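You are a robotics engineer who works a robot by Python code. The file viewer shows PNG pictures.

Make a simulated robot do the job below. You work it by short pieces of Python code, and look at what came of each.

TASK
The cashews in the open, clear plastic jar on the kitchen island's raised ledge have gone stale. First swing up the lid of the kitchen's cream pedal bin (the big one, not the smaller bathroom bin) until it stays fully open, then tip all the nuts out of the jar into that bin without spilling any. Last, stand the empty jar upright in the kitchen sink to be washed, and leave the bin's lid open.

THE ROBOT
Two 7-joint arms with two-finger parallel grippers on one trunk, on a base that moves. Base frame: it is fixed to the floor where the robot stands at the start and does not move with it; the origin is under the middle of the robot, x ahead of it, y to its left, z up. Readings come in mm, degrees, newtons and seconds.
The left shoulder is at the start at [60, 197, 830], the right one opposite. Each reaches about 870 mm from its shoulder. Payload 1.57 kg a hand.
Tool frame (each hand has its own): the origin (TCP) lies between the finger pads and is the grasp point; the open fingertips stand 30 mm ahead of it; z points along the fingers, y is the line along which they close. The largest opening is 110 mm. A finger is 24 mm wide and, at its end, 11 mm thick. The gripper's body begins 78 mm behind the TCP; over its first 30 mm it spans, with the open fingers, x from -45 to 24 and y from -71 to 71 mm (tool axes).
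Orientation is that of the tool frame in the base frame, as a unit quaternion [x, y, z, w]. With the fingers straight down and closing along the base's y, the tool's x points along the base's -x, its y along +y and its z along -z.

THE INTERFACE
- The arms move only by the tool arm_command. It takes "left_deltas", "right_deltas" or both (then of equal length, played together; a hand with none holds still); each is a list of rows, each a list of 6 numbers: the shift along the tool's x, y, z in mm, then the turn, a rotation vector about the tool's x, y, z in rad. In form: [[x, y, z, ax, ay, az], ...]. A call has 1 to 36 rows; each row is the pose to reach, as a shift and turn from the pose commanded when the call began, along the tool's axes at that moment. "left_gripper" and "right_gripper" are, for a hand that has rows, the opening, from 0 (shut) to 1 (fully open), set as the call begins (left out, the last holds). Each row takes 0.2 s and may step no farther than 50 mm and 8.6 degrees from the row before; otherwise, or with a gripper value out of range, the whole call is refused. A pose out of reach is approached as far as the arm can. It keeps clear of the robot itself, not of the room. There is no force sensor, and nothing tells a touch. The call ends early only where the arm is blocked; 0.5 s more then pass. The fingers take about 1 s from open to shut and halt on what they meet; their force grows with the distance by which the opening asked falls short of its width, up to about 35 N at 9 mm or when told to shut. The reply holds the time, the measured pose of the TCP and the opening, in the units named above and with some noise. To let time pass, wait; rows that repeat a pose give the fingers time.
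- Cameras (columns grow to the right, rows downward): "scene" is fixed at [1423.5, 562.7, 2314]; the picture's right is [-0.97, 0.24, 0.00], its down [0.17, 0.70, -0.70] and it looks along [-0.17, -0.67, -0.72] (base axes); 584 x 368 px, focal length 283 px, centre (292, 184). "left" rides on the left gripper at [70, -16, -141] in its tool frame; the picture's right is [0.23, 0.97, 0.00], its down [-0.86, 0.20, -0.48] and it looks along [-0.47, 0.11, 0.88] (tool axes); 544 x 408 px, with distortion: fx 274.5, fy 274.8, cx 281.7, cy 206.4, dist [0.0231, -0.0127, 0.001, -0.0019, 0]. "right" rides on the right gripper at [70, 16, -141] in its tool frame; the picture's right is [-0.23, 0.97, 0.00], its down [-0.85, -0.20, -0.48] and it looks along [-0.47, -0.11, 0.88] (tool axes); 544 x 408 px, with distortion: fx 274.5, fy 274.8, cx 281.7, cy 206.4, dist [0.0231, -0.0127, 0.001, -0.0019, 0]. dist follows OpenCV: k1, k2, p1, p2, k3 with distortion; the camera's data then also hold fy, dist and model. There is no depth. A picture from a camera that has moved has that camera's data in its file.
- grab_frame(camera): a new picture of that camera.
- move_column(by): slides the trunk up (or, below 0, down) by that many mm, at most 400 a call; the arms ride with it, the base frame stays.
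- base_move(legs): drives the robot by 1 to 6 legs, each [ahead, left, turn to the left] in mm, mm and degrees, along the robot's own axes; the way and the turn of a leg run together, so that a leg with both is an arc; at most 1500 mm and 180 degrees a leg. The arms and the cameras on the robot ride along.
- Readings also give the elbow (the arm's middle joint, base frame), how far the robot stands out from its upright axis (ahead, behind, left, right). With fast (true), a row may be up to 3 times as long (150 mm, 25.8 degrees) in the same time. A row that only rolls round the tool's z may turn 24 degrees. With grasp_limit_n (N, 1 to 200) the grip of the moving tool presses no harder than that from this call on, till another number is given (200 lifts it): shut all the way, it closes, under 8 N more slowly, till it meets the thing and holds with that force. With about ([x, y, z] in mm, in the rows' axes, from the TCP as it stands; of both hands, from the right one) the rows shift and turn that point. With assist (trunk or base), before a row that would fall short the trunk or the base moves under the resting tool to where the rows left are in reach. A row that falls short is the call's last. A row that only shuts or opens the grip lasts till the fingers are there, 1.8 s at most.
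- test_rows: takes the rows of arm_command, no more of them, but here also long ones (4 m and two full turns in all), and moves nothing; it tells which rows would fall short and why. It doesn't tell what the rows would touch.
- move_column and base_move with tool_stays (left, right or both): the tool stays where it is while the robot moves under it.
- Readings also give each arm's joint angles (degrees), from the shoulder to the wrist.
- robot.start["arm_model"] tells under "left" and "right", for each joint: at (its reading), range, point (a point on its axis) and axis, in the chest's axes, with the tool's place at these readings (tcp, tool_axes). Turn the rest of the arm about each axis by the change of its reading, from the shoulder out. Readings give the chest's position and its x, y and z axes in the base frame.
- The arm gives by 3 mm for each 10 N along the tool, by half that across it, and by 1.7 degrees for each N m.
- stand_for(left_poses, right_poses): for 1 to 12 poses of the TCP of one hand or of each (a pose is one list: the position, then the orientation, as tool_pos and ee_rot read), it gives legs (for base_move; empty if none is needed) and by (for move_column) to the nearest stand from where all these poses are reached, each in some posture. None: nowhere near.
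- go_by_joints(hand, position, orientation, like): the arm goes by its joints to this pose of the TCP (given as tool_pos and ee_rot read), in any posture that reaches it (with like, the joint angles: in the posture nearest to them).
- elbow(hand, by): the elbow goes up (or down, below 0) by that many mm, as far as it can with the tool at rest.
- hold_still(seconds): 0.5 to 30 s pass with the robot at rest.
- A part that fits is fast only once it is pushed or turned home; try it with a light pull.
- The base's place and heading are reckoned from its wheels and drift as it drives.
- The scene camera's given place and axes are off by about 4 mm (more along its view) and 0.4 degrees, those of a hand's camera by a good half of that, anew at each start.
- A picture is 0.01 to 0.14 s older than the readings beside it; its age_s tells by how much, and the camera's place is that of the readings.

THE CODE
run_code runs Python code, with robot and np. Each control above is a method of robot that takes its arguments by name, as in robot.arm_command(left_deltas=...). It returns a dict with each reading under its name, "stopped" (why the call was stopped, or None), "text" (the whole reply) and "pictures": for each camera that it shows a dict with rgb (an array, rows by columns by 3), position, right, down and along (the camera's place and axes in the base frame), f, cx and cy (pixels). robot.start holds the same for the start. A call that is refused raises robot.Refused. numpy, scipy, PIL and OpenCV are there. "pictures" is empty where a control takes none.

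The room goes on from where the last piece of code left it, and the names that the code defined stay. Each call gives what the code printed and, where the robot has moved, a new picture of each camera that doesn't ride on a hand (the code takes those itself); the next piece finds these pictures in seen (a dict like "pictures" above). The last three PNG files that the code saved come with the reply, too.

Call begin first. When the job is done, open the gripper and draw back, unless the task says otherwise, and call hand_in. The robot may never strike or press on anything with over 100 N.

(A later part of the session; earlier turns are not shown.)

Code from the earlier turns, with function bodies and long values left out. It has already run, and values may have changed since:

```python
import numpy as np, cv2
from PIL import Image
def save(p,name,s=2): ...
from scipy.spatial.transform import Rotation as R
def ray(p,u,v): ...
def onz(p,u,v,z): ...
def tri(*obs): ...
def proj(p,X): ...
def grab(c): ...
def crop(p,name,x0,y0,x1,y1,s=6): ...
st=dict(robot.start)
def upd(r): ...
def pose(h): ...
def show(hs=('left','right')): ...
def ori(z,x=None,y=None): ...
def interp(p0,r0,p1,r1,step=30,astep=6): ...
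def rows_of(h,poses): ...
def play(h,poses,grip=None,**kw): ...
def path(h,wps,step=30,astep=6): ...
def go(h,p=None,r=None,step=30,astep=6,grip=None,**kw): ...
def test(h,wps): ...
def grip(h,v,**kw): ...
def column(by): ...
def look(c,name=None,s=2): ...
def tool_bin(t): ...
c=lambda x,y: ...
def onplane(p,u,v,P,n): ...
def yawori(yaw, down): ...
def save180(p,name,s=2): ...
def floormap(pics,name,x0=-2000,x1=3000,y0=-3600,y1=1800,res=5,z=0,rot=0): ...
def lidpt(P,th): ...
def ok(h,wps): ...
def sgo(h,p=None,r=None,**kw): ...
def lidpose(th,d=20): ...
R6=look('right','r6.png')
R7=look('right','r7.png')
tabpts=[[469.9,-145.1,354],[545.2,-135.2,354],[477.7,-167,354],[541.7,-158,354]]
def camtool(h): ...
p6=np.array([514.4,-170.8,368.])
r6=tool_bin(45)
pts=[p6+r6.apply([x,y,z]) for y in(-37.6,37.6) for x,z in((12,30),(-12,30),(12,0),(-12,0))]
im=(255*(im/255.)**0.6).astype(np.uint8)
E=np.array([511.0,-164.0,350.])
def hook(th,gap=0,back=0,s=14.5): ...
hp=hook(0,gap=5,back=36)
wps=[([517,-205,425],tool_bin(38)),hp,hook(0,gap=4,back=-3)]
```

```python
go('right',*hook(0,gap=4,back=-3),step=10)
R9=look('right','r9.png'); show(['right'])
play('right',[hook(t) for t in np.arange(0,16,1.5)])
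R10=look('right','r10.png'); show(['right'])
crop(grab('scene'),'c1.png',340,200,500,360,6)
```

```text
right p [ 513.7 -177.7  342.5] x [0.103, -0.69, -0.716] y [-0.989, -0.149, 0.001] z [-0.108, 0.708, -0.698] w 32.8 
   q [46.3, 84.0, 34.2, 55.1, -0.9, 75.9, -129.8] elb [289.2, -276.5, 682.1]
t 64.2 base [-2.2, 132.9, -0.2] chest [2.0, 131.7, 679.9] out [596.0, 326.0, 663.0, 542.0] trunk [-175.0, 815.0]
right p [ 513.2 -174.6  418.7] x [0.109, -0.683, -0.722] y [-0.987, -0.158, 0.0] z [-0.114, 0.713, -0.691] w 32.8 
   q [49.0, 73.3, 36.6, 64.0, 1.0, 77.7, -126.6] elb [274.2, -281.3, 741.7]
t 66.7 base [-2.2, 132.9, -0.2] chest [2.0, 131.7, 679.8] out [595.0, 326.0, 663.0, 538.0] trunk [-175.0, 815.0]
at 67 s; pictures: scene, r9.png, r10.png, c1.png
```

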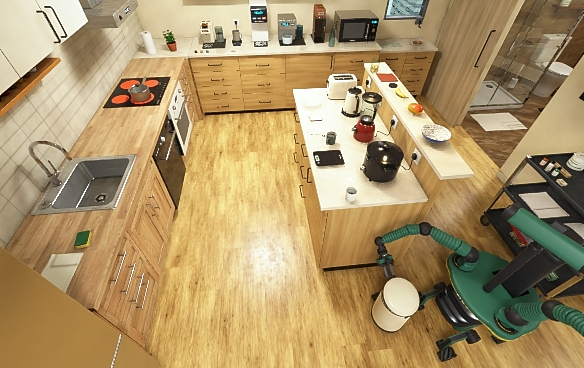

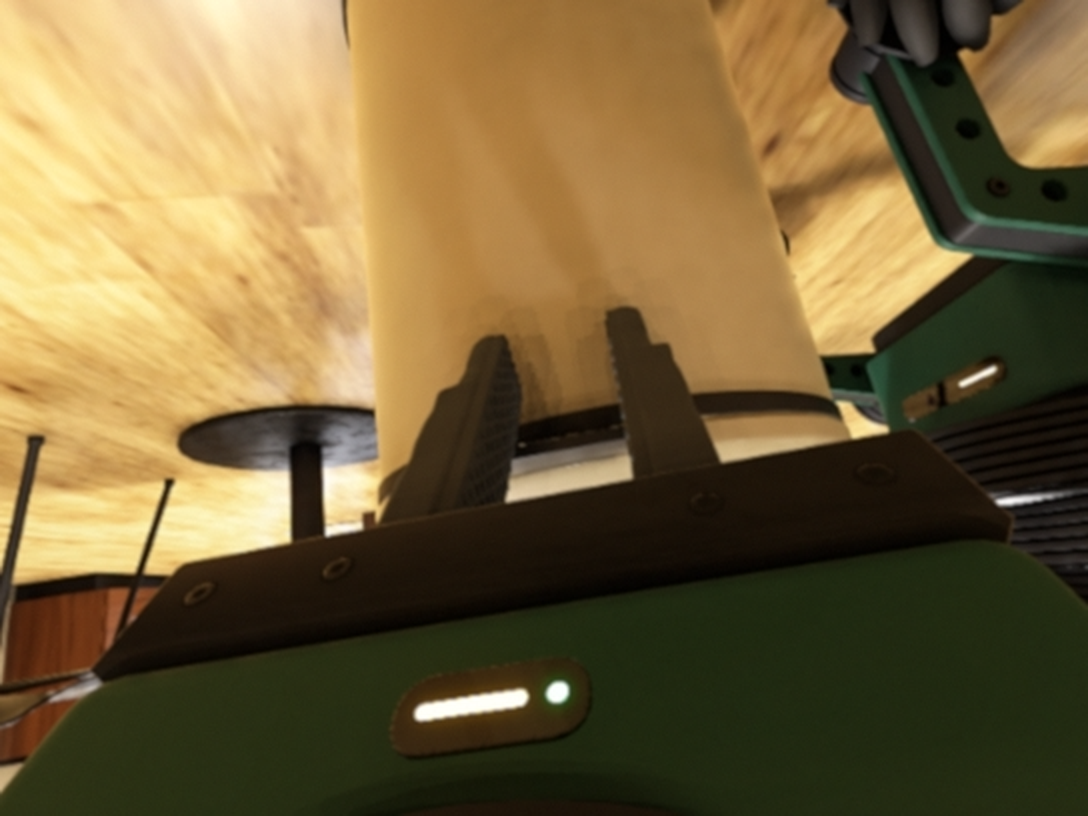

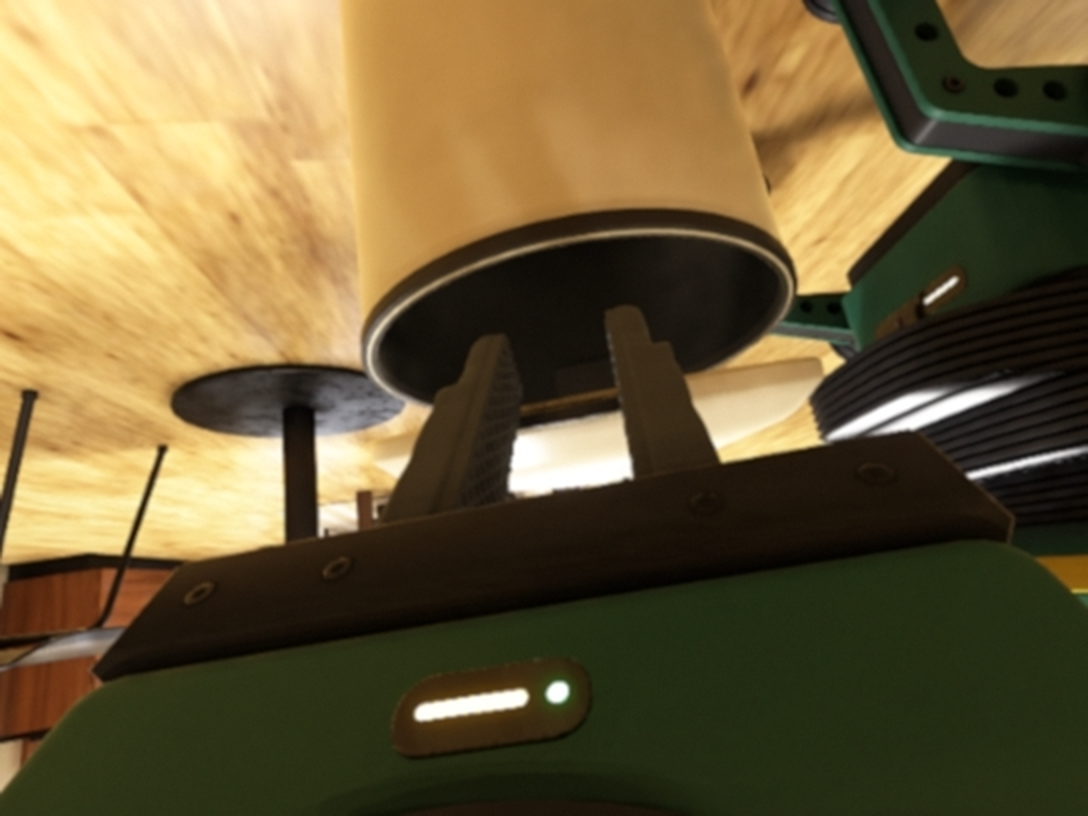

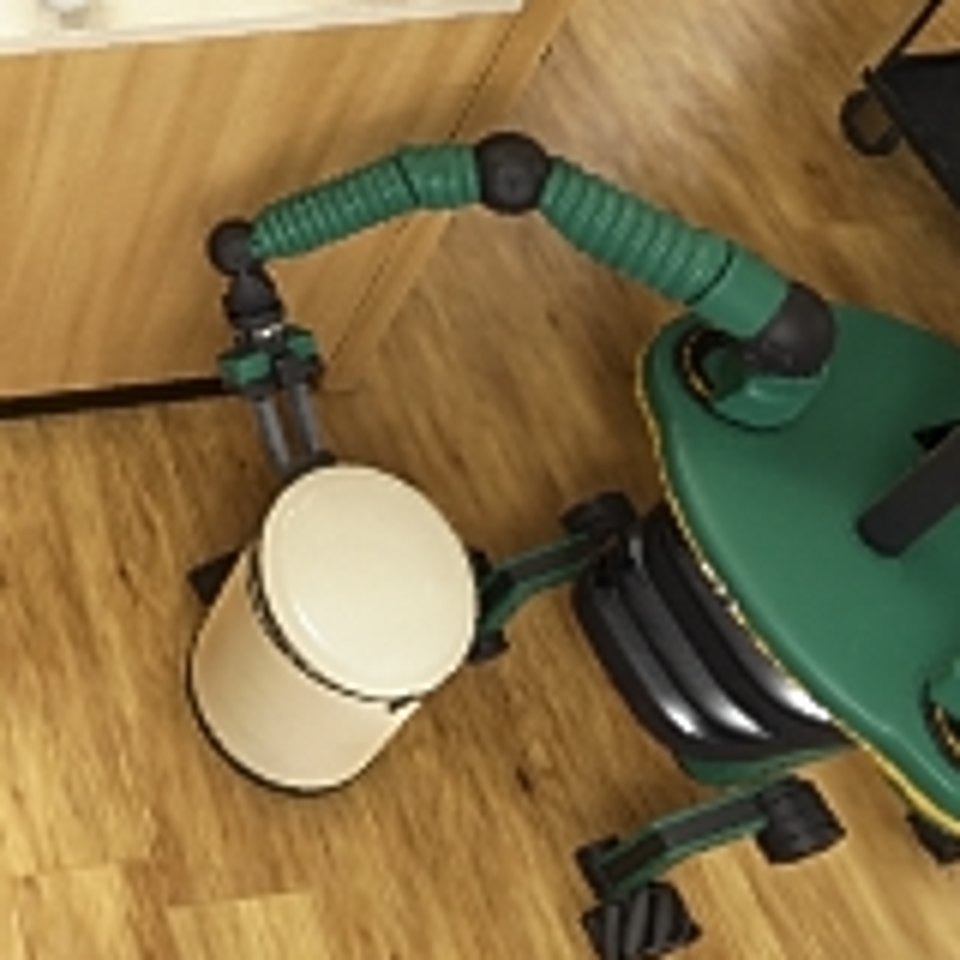

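```python
play('right',[hook(t) for t in np.arange(17,45.1,2)])
R11=look('right','r11.png'); show(['right'])
crop(grab('scene'),'c1.png',340,200,500,360,6)
```

```text
right p [ 503.6 -104.6  546. ] x [0.134, -0.895, -0.426] y [-0.989, -0.15, 0.004] z [-0.067, 0.421, -0.905] w 32.6 
   q [44.2, 40.4, 39.2, 90.9, -0.6, 64.4, -108.7] elb [235.2, -205.0, 897.6]
t 70.3 base [-2.2, 132.9, -0.2] chest [1.9, 132.0, 679.8] out [569.0, 326.0, 663.0, 404.0] trunk [-175.0, 815.0]
at 70 s; pictures: scene, r11.png, c1.png
```

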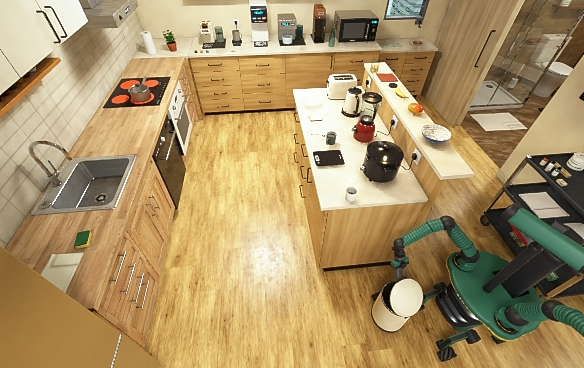

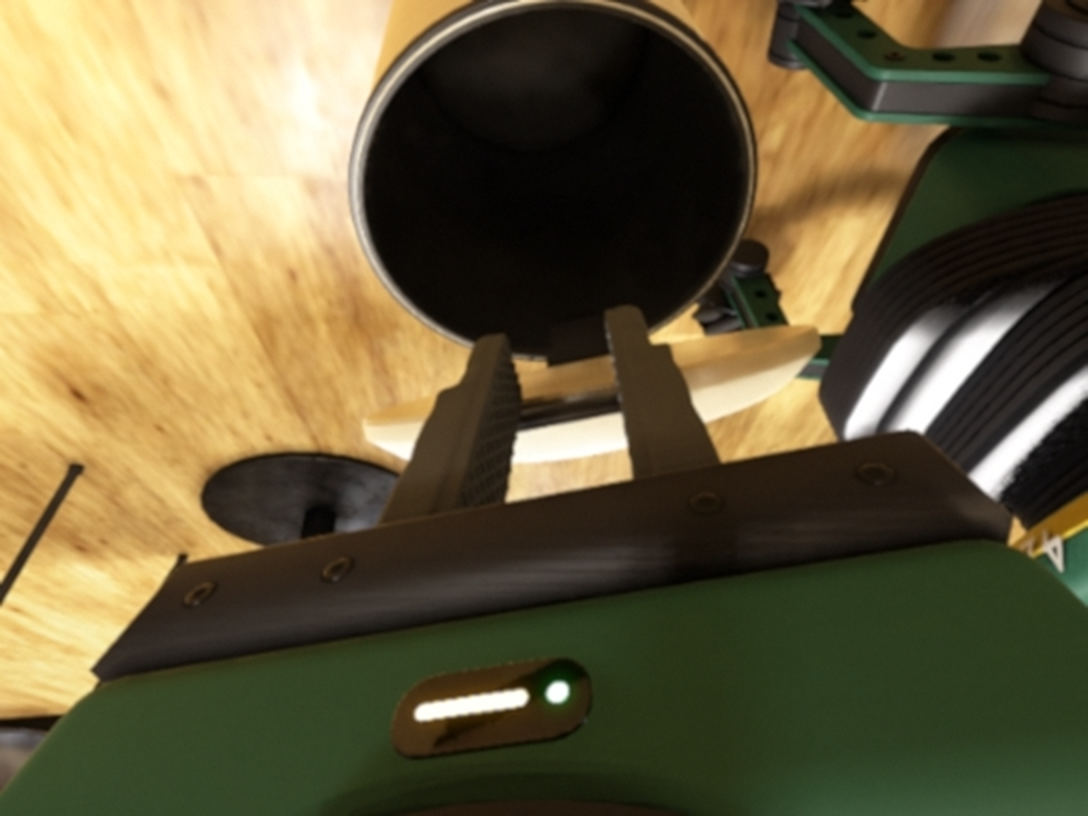

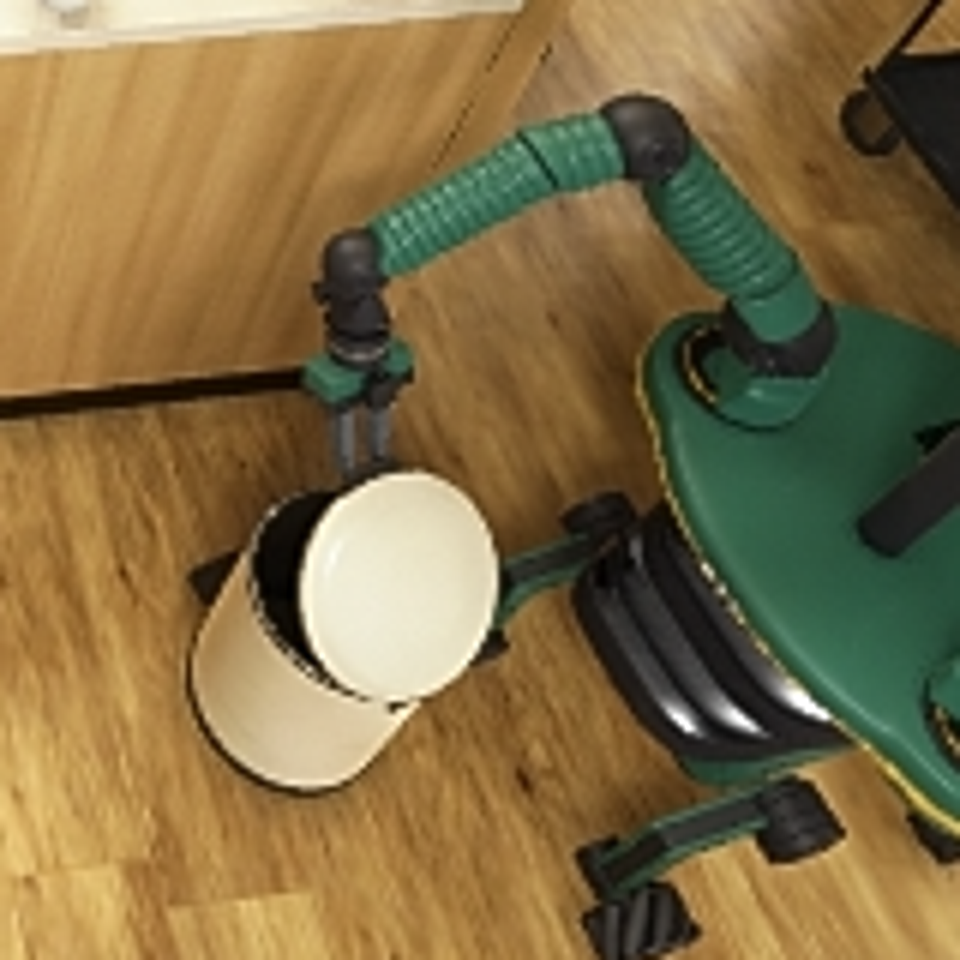

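```python
play('right',[hook(t) for t in np.arange(47,75.1,2)])
R12=look('right','r12.png'); show(['right'])
play('right',[hook(t) for t in np.arange(76,88.1,1.5)])
R13=look('right','r13.png'); show(['right'])
crop(grab('scene'),'c1.png',340,200,500,360,6)
```

```text
right p [480.9  17.5 619.6] x [0.15, -0.984, 0.094] y [-0.988, -0.151, -0.007] z [0.021, -0.092, -0.996] w 32.8 
   q [14.6, 22.1, 36.5, 96.7, -19.9, 67.2, -70.8] elb [201.7, -81.2, 959.4]
t 74.3 base [-2.2, 132.9, -0.2] chest [1.4, 132.7, 679.4] out [538.0, 326.0, 664.0, 296.0] trunk [-175.0, 815.0]
right p [472.4  81.6 631.4] x [0.149, -0.94, 0.307] y [-0.988, -0.155, 0.003] z [0.045, -0.303, -0.952] w 32.8 
   q [-3.3, 27.3, 34.8, 88.8, -31.4, 79.2, -54.0] elb [230.2, -32.7, 942.3]
t 76.6 base [-2.2, 132.9, -0.2] chest [1.4, 133.1, 679.4] out [528.0, 326.0, 664.0, 295.0] trunk [-175.0, 815.0]
at 77 s; pictures: scene, r12.png, r13.png, c1.png
```

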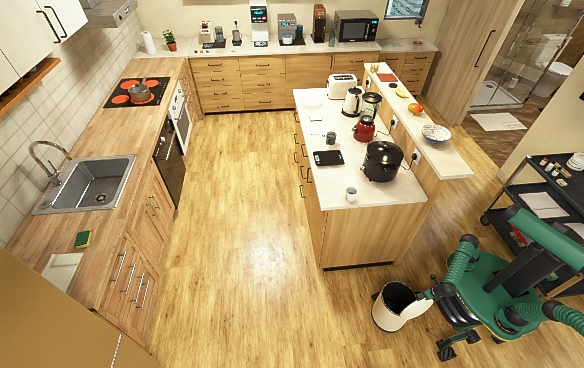

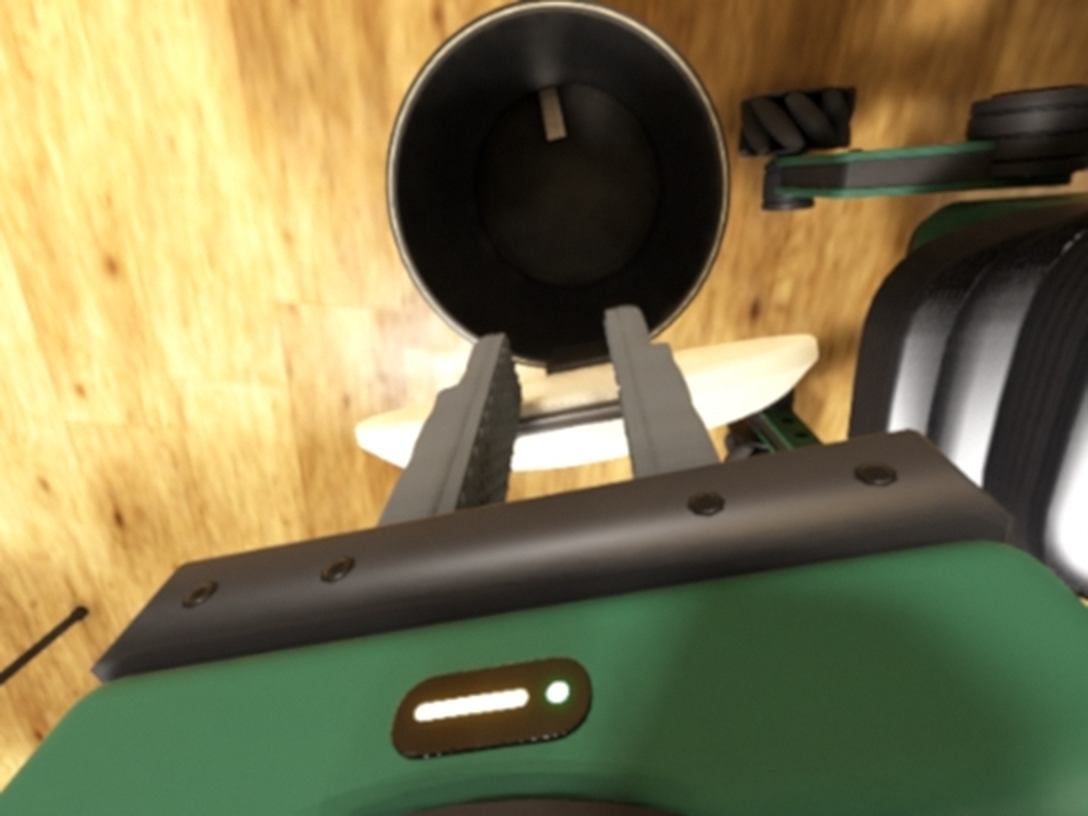

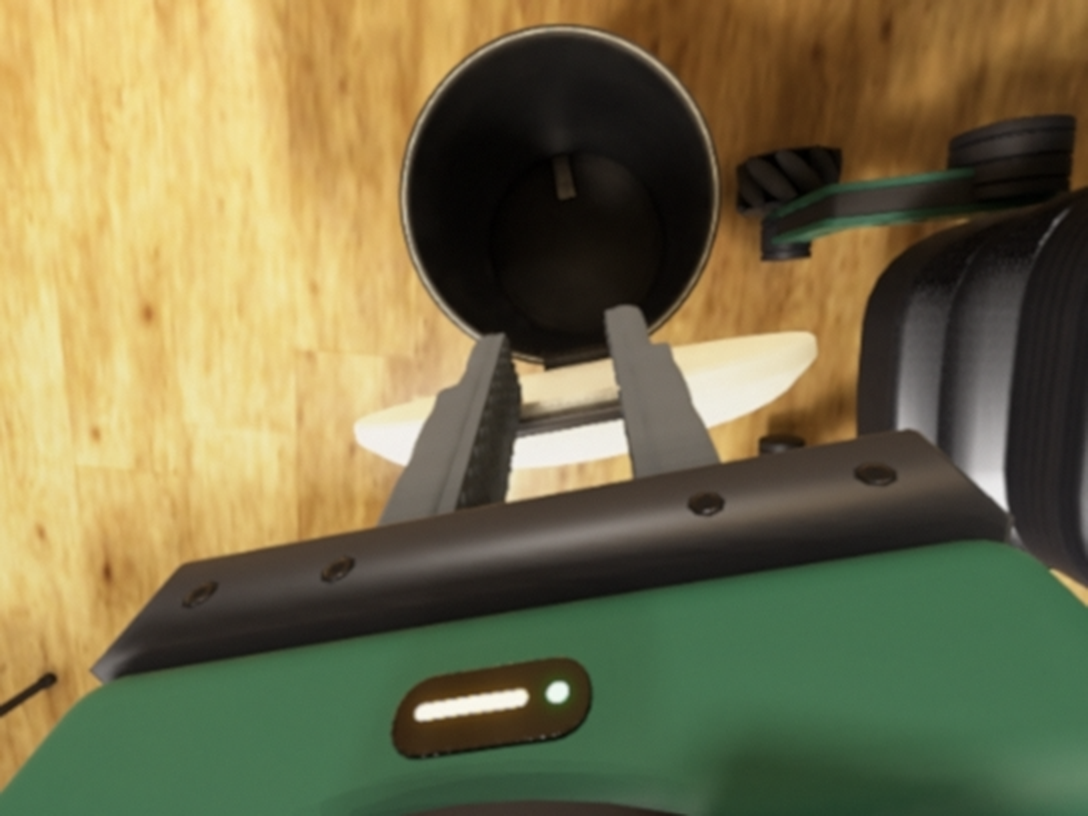

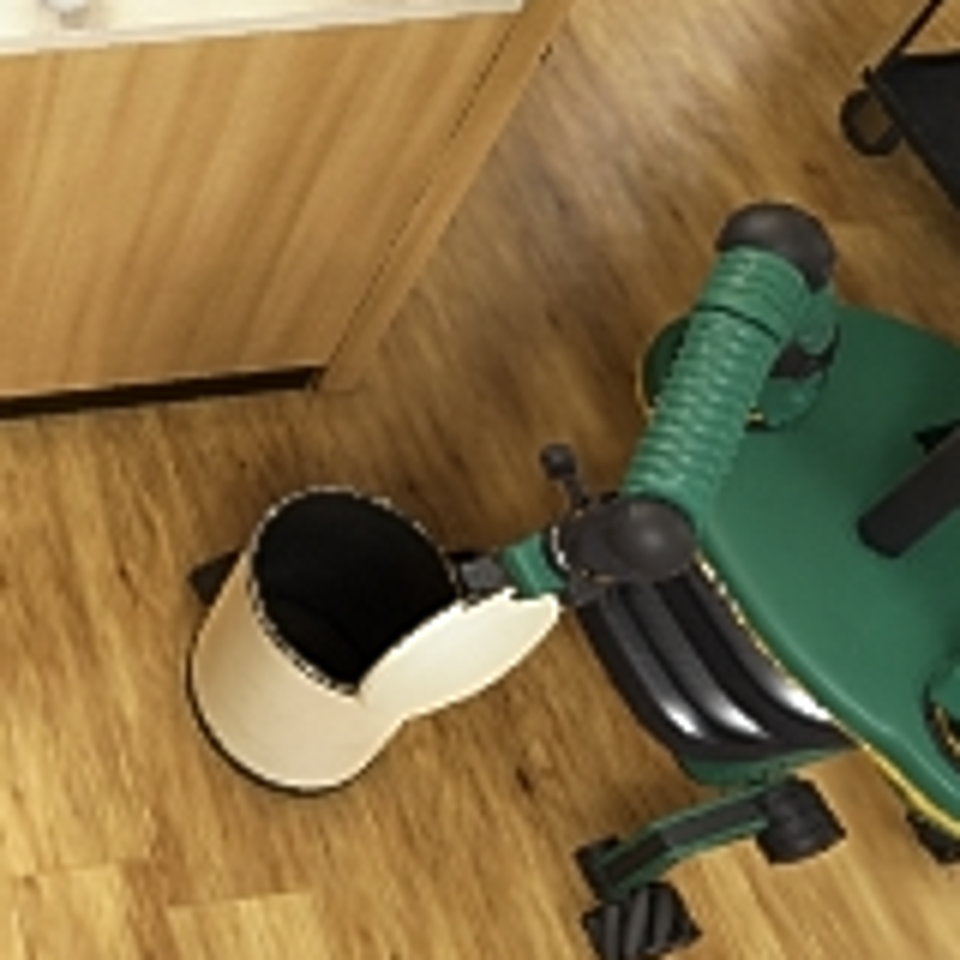

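```python
def rimfit(p,C0=(489.5,-22),z=346,r0=116,dbg=None):
    g=cv2.GaussianBlur(cv2.cvtColor(p['rgb'],cv2.COLOR_RGB2GRAY).astype(np.float32),(0,0),0.6)
    pts=[]
    for a in np.radians(np.arange(-215,50,6)):
        rs=np.arange(r0-30,r0+25,0.5)
        P=np.stack([C0[0]+rs*np.cos(a),C0[1]+rs*np.sin(a),np.full(len(rs),z)],1)
        uv=proj(p,P).astype(np.float32)
        if uv.min()<1 or uv[:,0].max()>542 or uv[:,1].max()>215: continue
        v=cv2.remap(g,uv[None,:,0],uv[None,:,1],cv2.INTER_LINEAR)[0]
        i=np.argmax(v>v[:8].mean()+45)
        if i>8 and v[:8].mean()<70: pts.append(P[i,:2])
    pts=np.array(pts)
    for it in range(3):
        s=np.linalg.lstsq(np.c_[2*pts,np.ones(len(pts))],(pts**2).sum(1),rcond=None)[0]
        c=s[:2];r=np.sqrt(s[2]+c@c);e=np.linalg.norm(pts-c,axis=1)-r
        pts=pts[abs(e)<max(1.5,2*e.std())]
    return c,round(r,1),len(pts),round(e.std(),2)
for p in (R11,R12,R13): print(rimfit(p))
play('right',[hook(t) for t in np.arange(89,92.1,1)])
R14=look('right','r14.png'); print(rimfit(R14))
play('right',[hook(t) for t in np.arange(93,95.1,1)])
R15=look('right','r15.png'); print(rimfit(R15))
```

```text
(array([488.3, -22.5]), np.float64(115.9), 34, np.float64(0.27))
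(array([489. , -21.5]), np.float64(115.3), 34, np.float64(0.33))
(array([488.3, -21.6]), np.float64(115.7), 40, np.float64(0.36))
(array([488. , -22.8]), np.float64(115.6), 45, np.float64(0.34))
(array([488.3, -22.1]), np.float64(115.3), 45, np.float64(0.33))
at 79 s; pictures: scene, r14.png, r15.png
```

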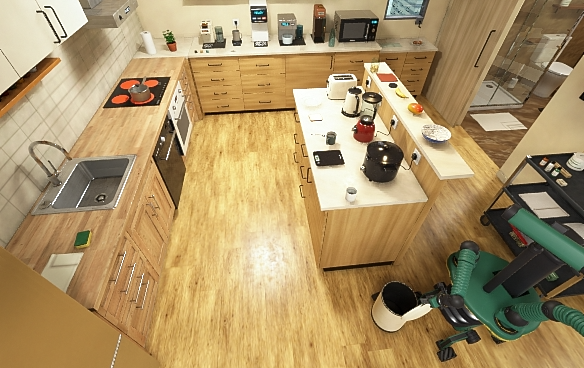

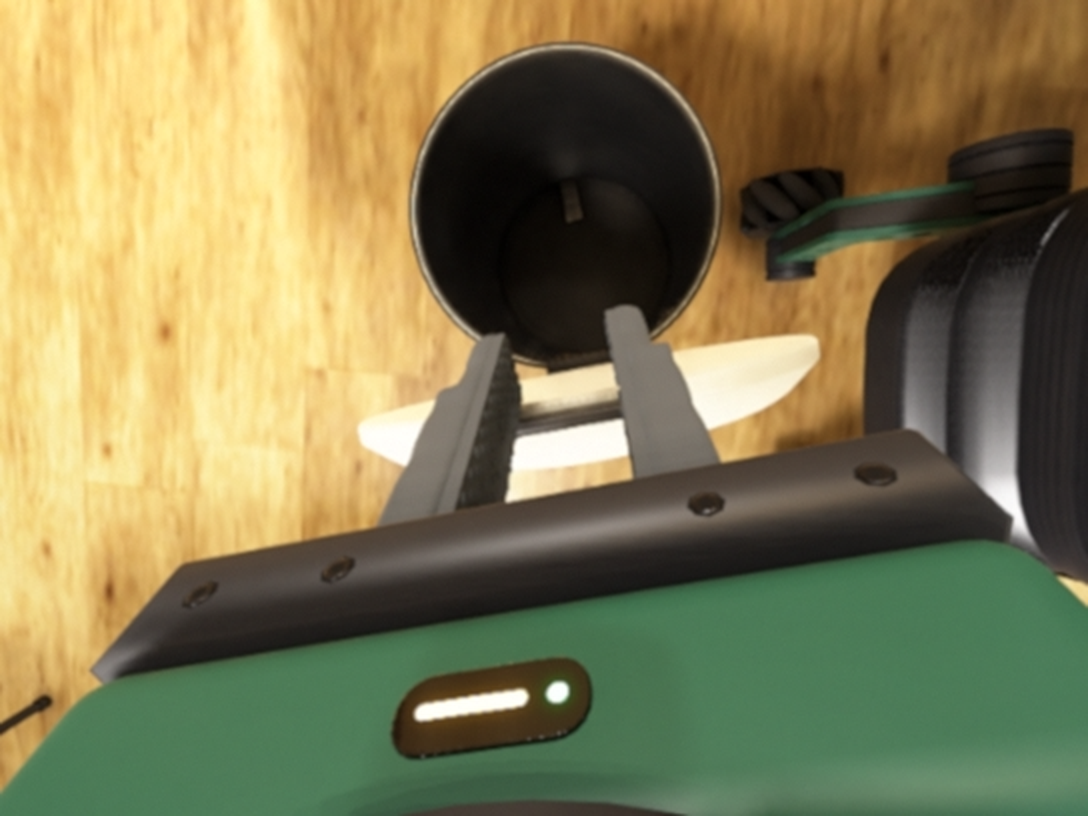

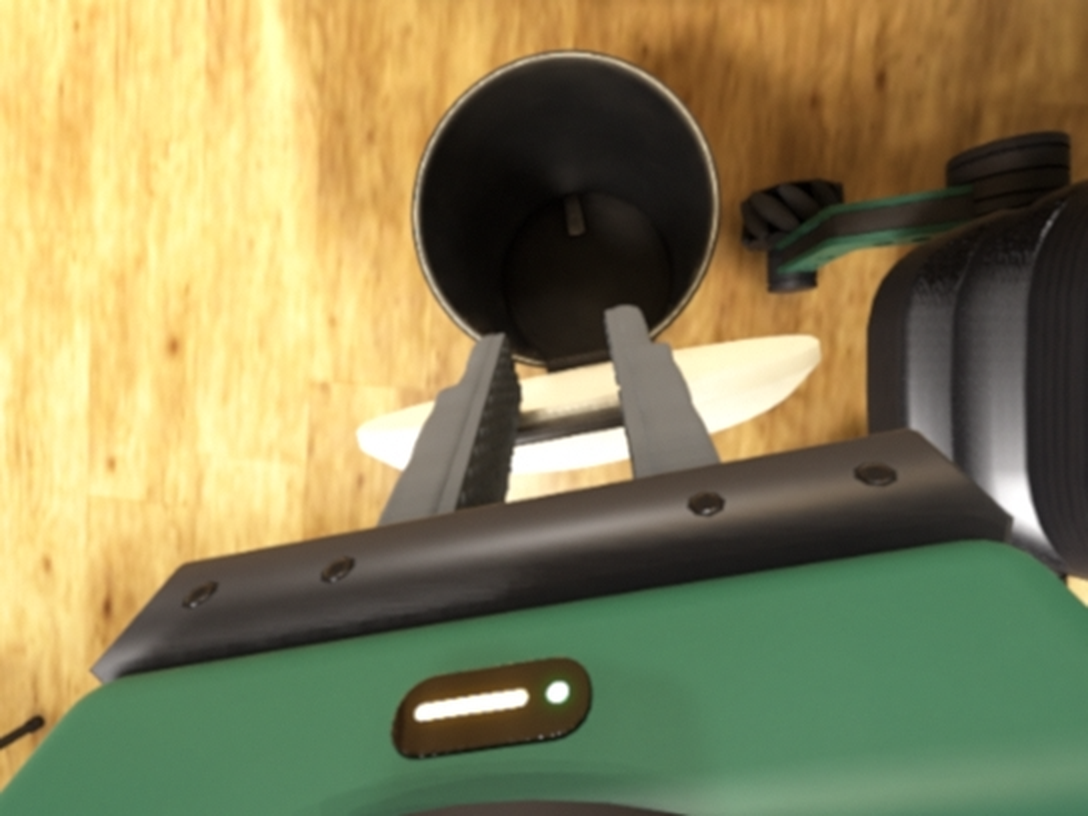

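```python
upd(robot.hold_still(seconds=3))
R16=look('right','r16.png'); print(rimfit(R16))
crop(grab('scene'),'c1.png',340,200,500,360,6)
```

```text
(array([488.4, -22. ]), np.float64(115.6), 45, np.float64(0.28))
at 82 s; pictures: scene, r16.png, c1.png
```

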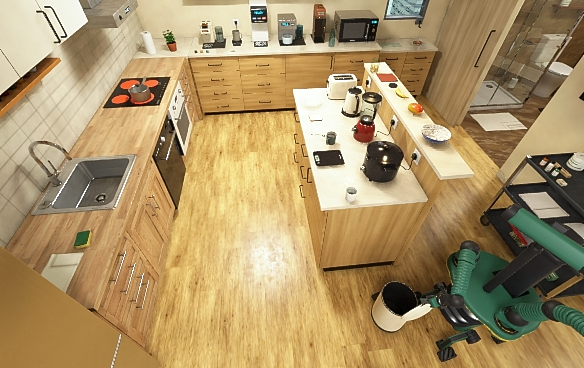

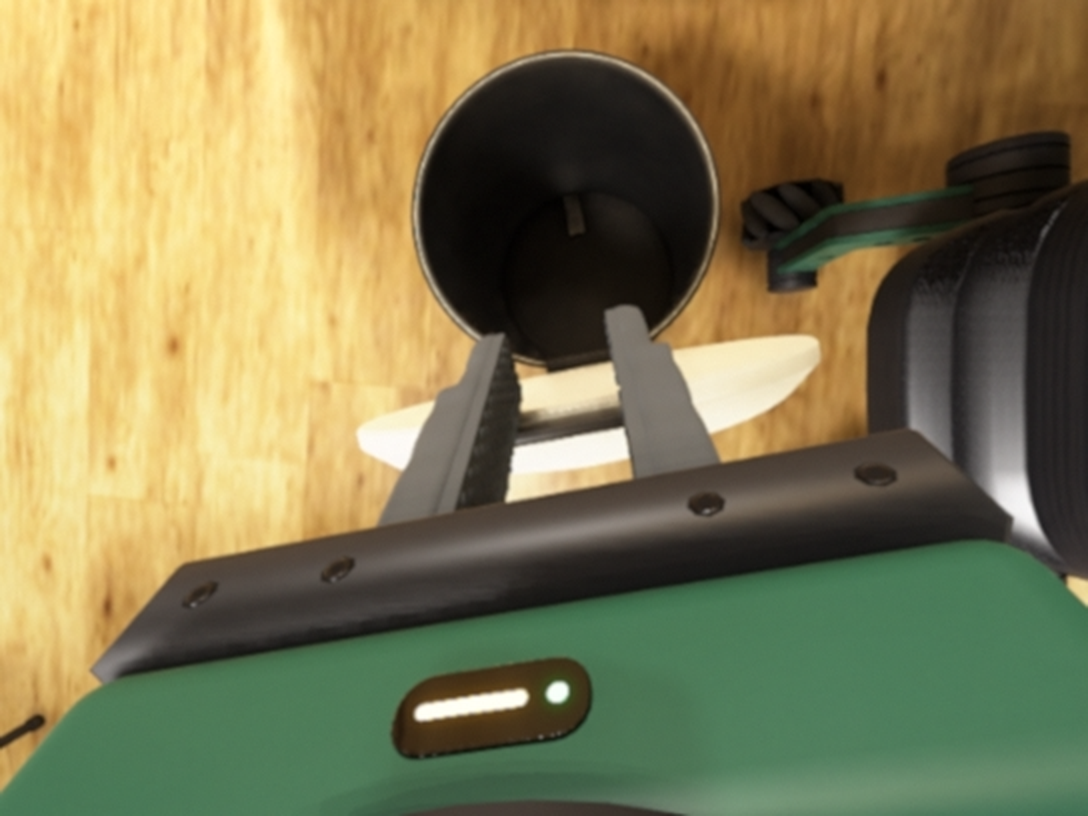

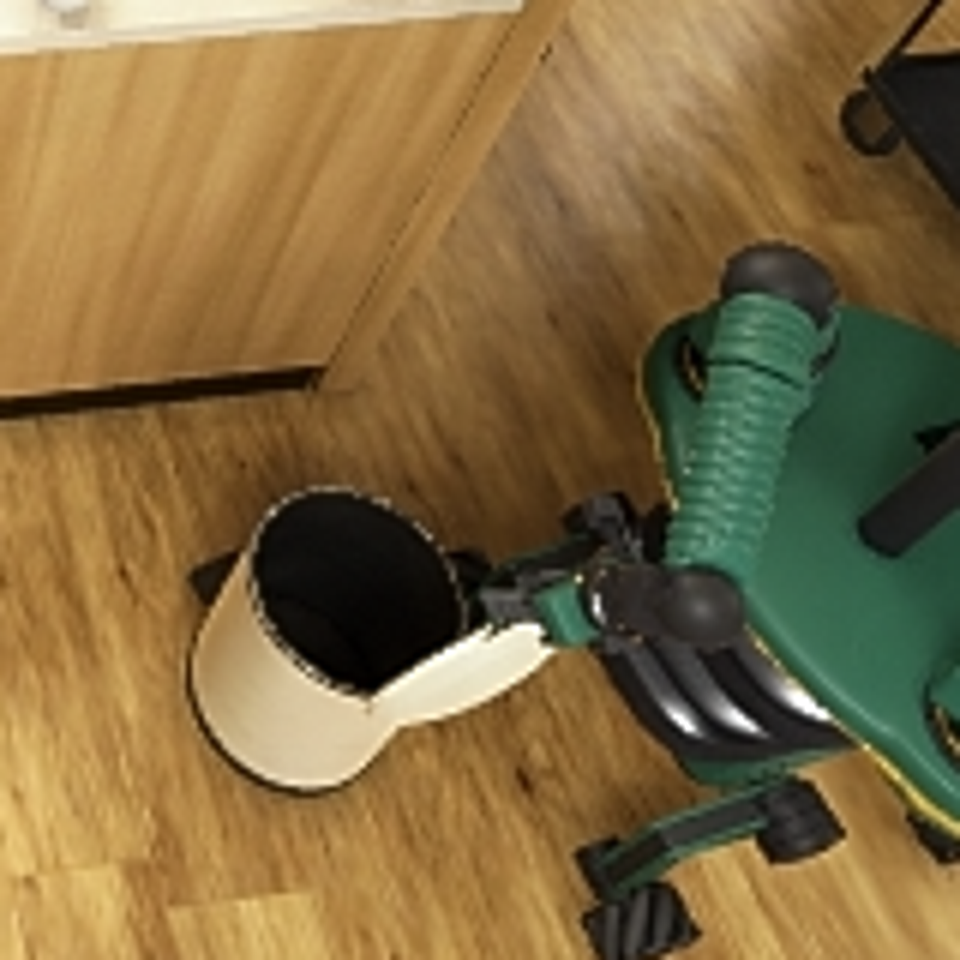

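```python
th=95
while th<121:
    th+=2
    if not ok('right',[hook(th)]): th-=2; break
    play('right',[hook(th-1),hook(th)])
    p=grab('right'); f=rimfit(p); print(th,f)
    if np.linalg.norm(f[0]-[488.4,-22])>2.2: break
save(p,'r17.png'); show(['right'])
crop(grab('scene'),'c1.png',340,200,500,360,6)
```

```text
97 (array([489.2, -21.9]), np.float64(115.9), 45, np.float64(0.29))
99 (array([489.8, -15.9]), np.float64(116.7), 43, np.float64(0.43))
right p [464.6 134.4 632.6] x [0.131, -0.865, 0.484] y [-0.988, -0.153, -0.004] z [0.078, -0.477, -0.875] w 32.8 
   q [-18.6, 35.7, 32.0, 78.7, -40.0, 91.4, -43.5] elb [248.2, 17.0, 917.5]
t 83.4 base [-2.2, 132.9, -0.2] chest [0.9, 132.8, 679.6] out [517.0, 326.0, 664.0, 295.0] trunk [-175.0, 815.0]
at 83 s; pictures: scene, r17.png, c1.png
```

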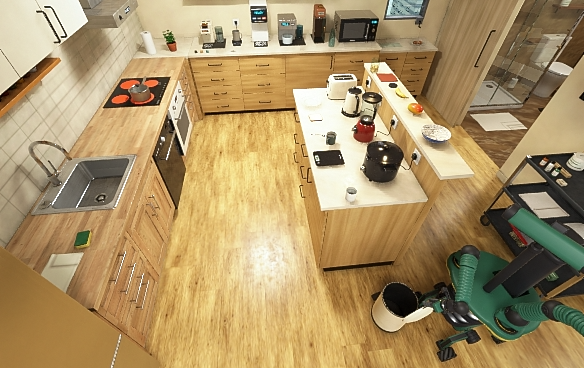

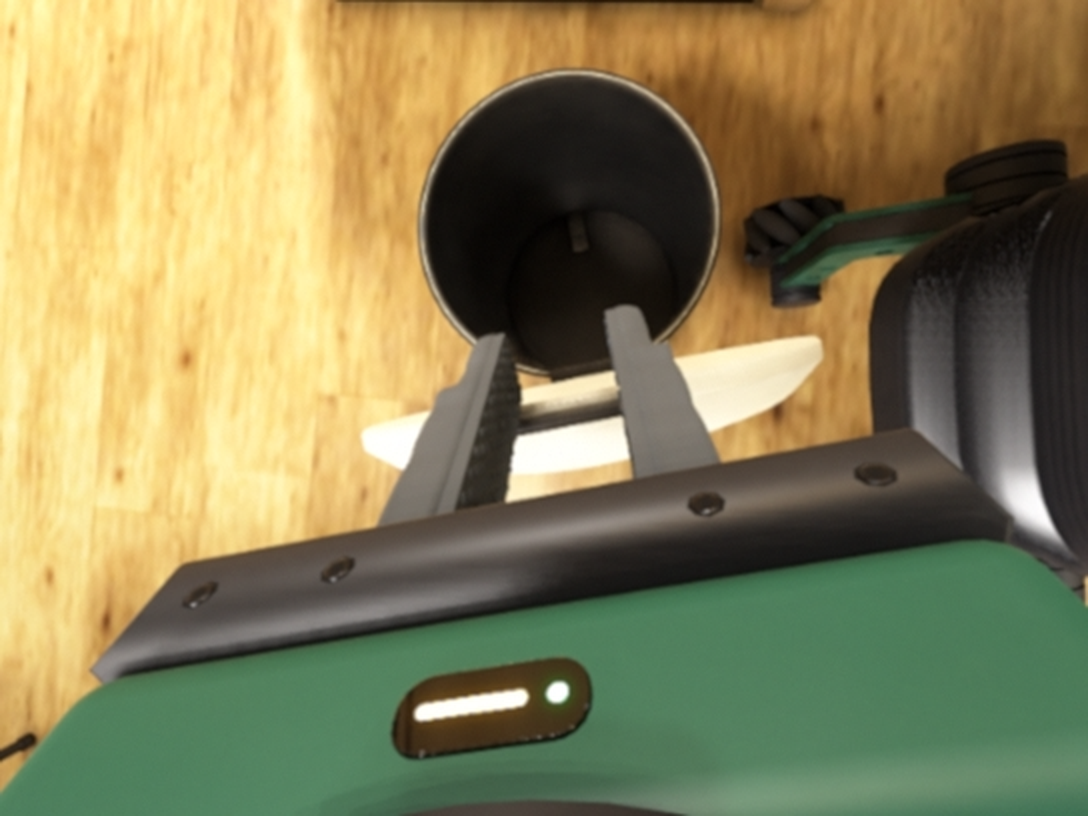

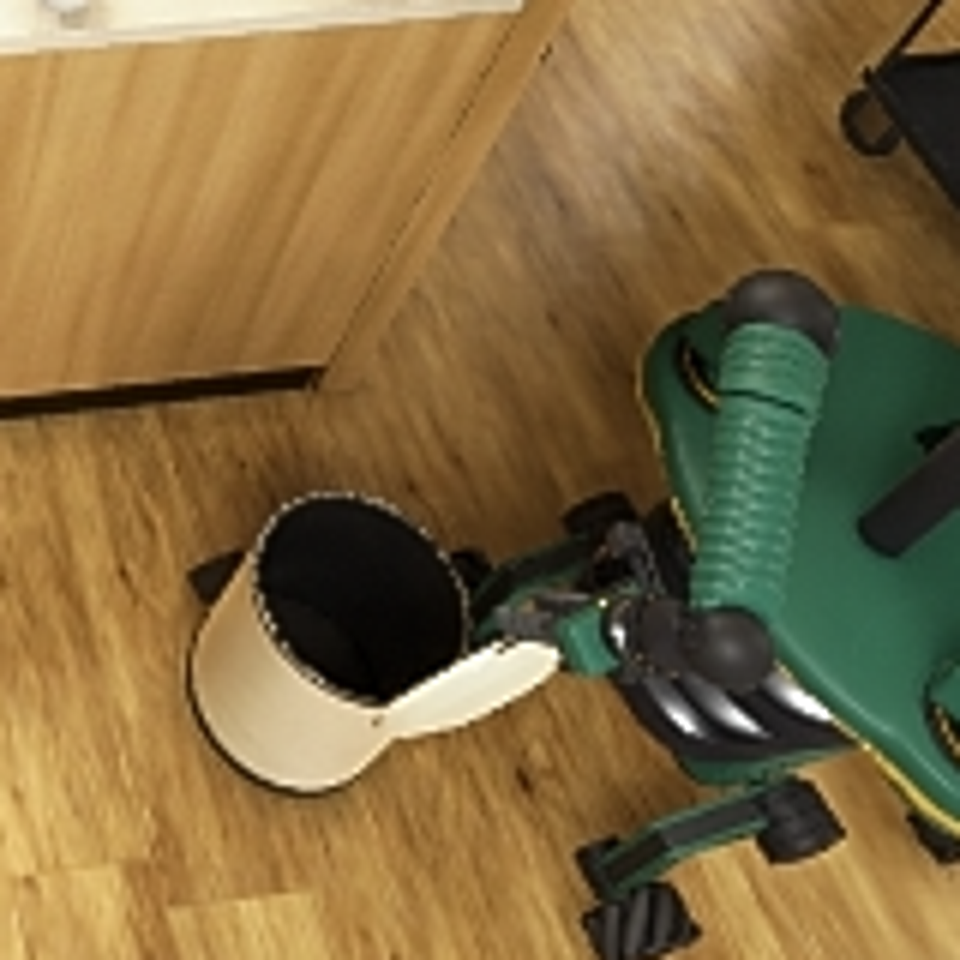

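```python
play('right',[hook(t) for t in np.arange(98.5,94,-0.5)]+[hook(t) for t in np.arange(94,83,-1.5)])
upd(robot.hold_still(seconds=2))
R18=look('right','r18.png'); print(rimfit(R18))
sgo('right',[480,0,740],tool_bin(-8))
R19=look('right','r19.png'); print(rimfit(R19)); show(['right'])
crop(grab('scene'),'c1.png',340,200,500,360,6)
```

```text
(array([490.6, -21.9]), np.float64(115.6), 36, np.float64(0.38))
(array([490.3, -22.7]), np.float64(115.4), 44, np.float64(0.52))
right p [480.7  -0.5 739.3] x [0.153, -0.979, 0.137] y [-0.988, -0.154, 0.004] z [0.018, -0.136, -0.991] w 32.8 
   q [13.5, 17.0, 34.7, 80.2, -17.2, 87.4, -77.7] elb [179.5, -76.8, 968.1]
t 90.7 base [-2.2, 132.9, -0.2] chest [1.4, 132.7, 679.4] out [537.0, 326.0, 664.0, 296.0] trunk [-175.0, 815.0]
at 91 s; pictures: scene, r18.png, r19.png, c1.png
```

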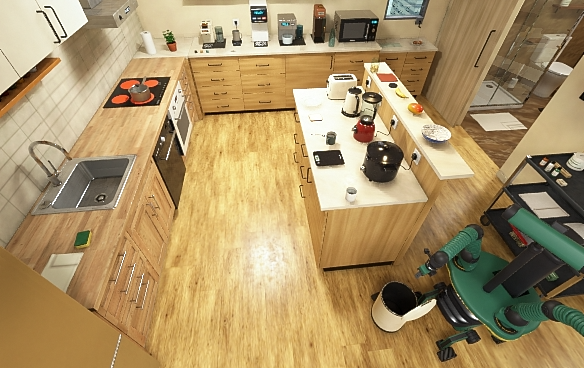

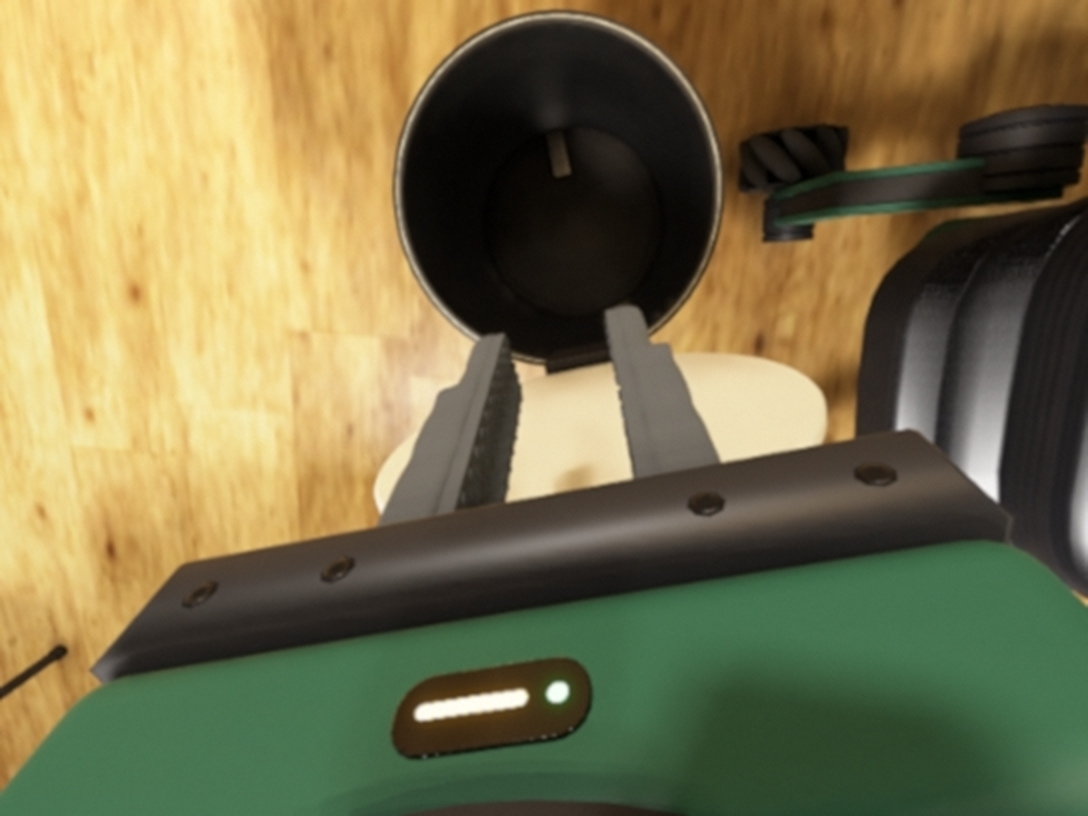

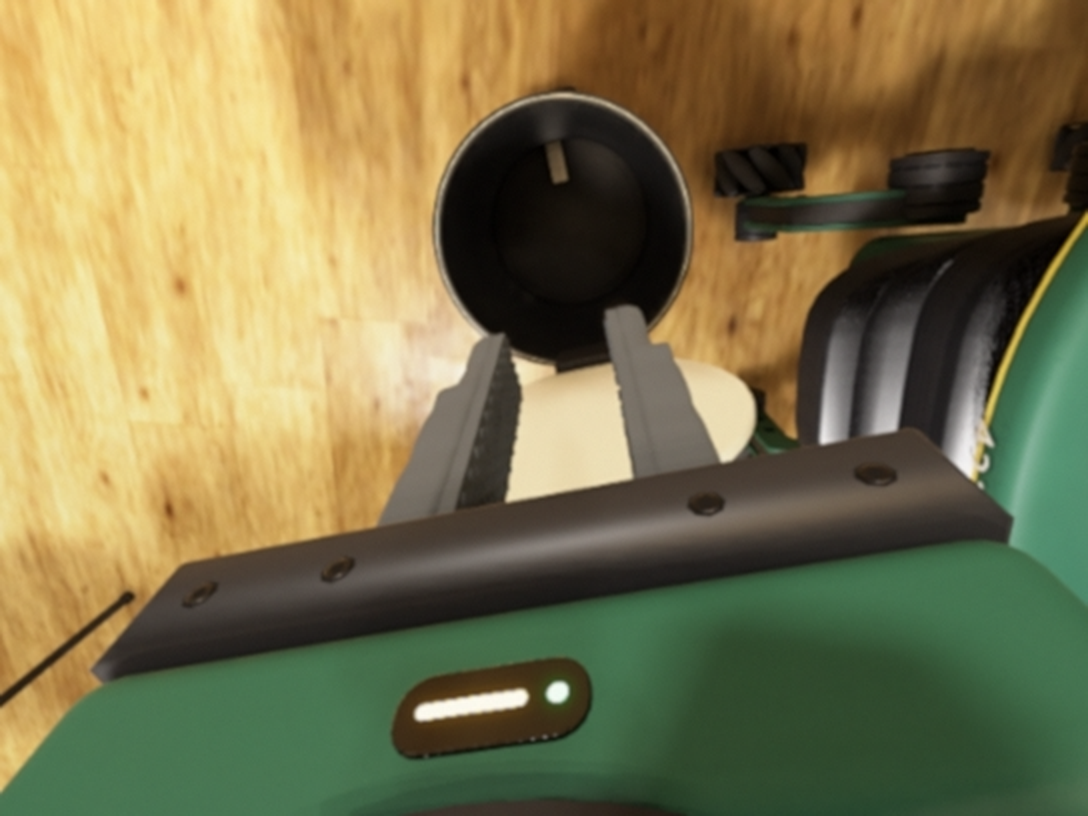

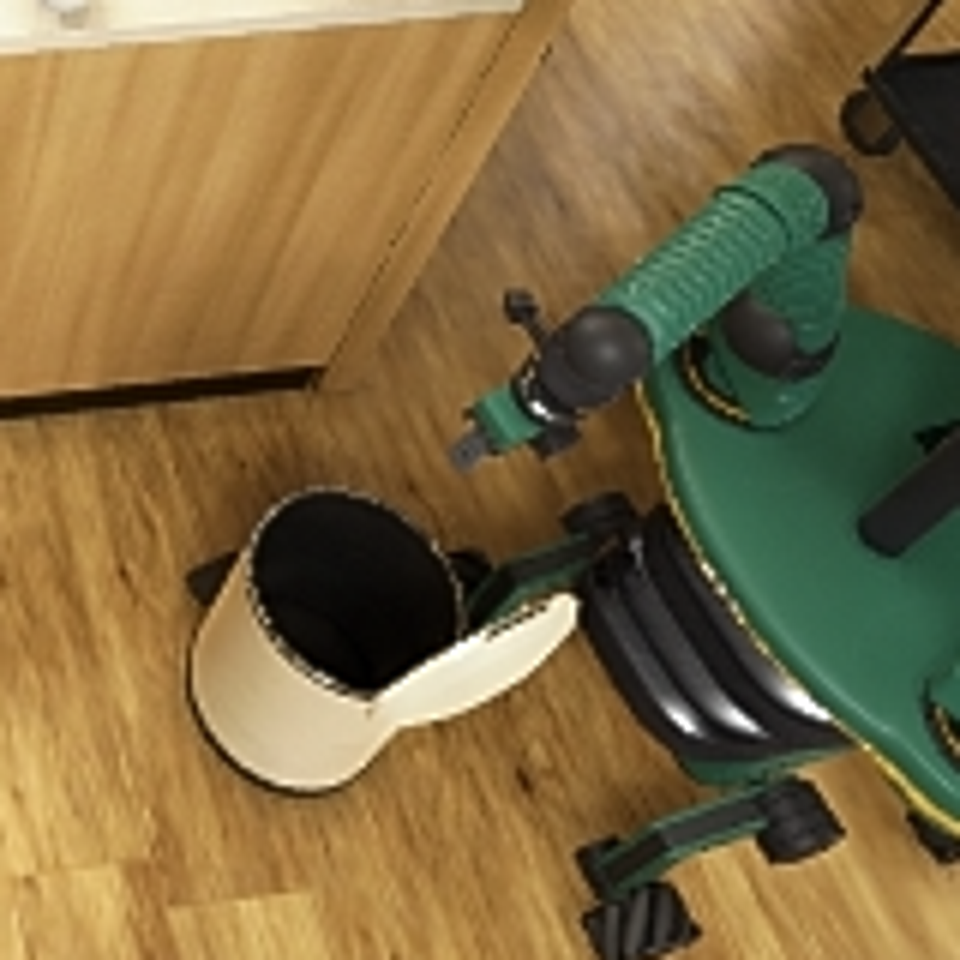

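```python
from scipy.optimize import least_squares
AM=robot.start['arm_model']
def fk(h,q):
    m=AM[h];Rm=np.eye(3);t=np.zeros(3);pts=[]
    for i in range(7):
        p=np.array(m['point'][i]);a=np.array(m['axis'][i]);a=a/np.linalg.norm(a)
        pts.append(Rm@p+t)
        Ri=R.from_rotvec(a*np.radians(q[i]-m['at'][i])).as_matrix()
        t=Rm@(p-Ri@p)+t;Rm=Rm@Ri
    return Rm@np.array(m['tcp'])+t, R.from_matrix(Rm@np.array(m['tool_axes']).T), np.array(pts)
def chest():
    return np.array(st['chest position']),R.from_matrix(np.array(st['chest axes']).T)
def fkw(h,q=None):
    c,rc=chest();p,r,pts=fk(h,st[h+'_joint angles'] if q is None else q);return c+rc.apply(p),rc*r,c+rc.apply(pts)
def ik(h,p,r,q0,w=0.02):  # chest frame
    rg=np.array(AM[h]['range']);q0=np.clip(np.array(q0,float),rg[:,0]+3.1,rg[:,1]-3.1)
    def f(q):
        pp,rr,_=fk(h,q);return np.r_[pp-p,300*(r.inv()*rr).as_rotvec(),w*(q-q0)]
    s=least_squares(f,q0,bounds=(rg[:,0]+3,rg[:,1]-3),max_nfev=60)
    return s.x,np.linalg.norm(s.fun[:6])
for h in('left','right'): print(fkw(h)[0],pose(h)[0],np.degrees((fkw(h)[1].inv()*pose(h)[1]).magnitude()))
def rob(p=None,r=None):  # robot-relative (ahead,left,abs z) -> base frame
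    x,y,hd=st['robot x, y, heading'];rz=R.from_euler('z',hd,degrees=True)
    return (None if p is None else np.array([x,y,0])+rz.apply(p)),(None if r is None else rz*r)
column(250)
sgo('right',*rob([440,-170,960],yawori(0,60)),grip=1.0)
sgo('left',*rob([420,400,1100],yawori(25,60)))
sgo('left',*rob([440,170,960],yawori(0,60)))
show()
```

```text
[280.2 741.4 979.4] [279.9 740.1 979.4] 0.06381715910233507
[478.   -0.6 740.4] [480.7  -0.5 739.3] 0.19172099337262166
left p [439.4 300.2 961.2] x [-0.869, 0.001, -0.495] y [-0.001, 1.0, 0.002] z [0.495, 0.002, -0.869] w 109.8 
   q [-1.8, -14.9, 3.7, 123.8, -2.8, 41.5, 7.2] elb [17.0, 328.8, 1241.4]
right p [437.5 -38.6 961.1] x [-0.867, 0.006, -0.499] y [0.006, 1.0, 0.002] z [0.499, -0.002, -0.867] w 109.9 
   q [26.9, -17.6, 26.6, 124.4, 11.1, 41.6, -5.3] elb [9.2, -24.5, 1234.5]
t 103.5 base [-2.2, 132.9, -0.2] chest [0.2, 131.3, 929.7] out [464.0, 326.0, 298.0, 296.0] trunk [-425.0, 565.0]
at 103 s; pictures: scene
```

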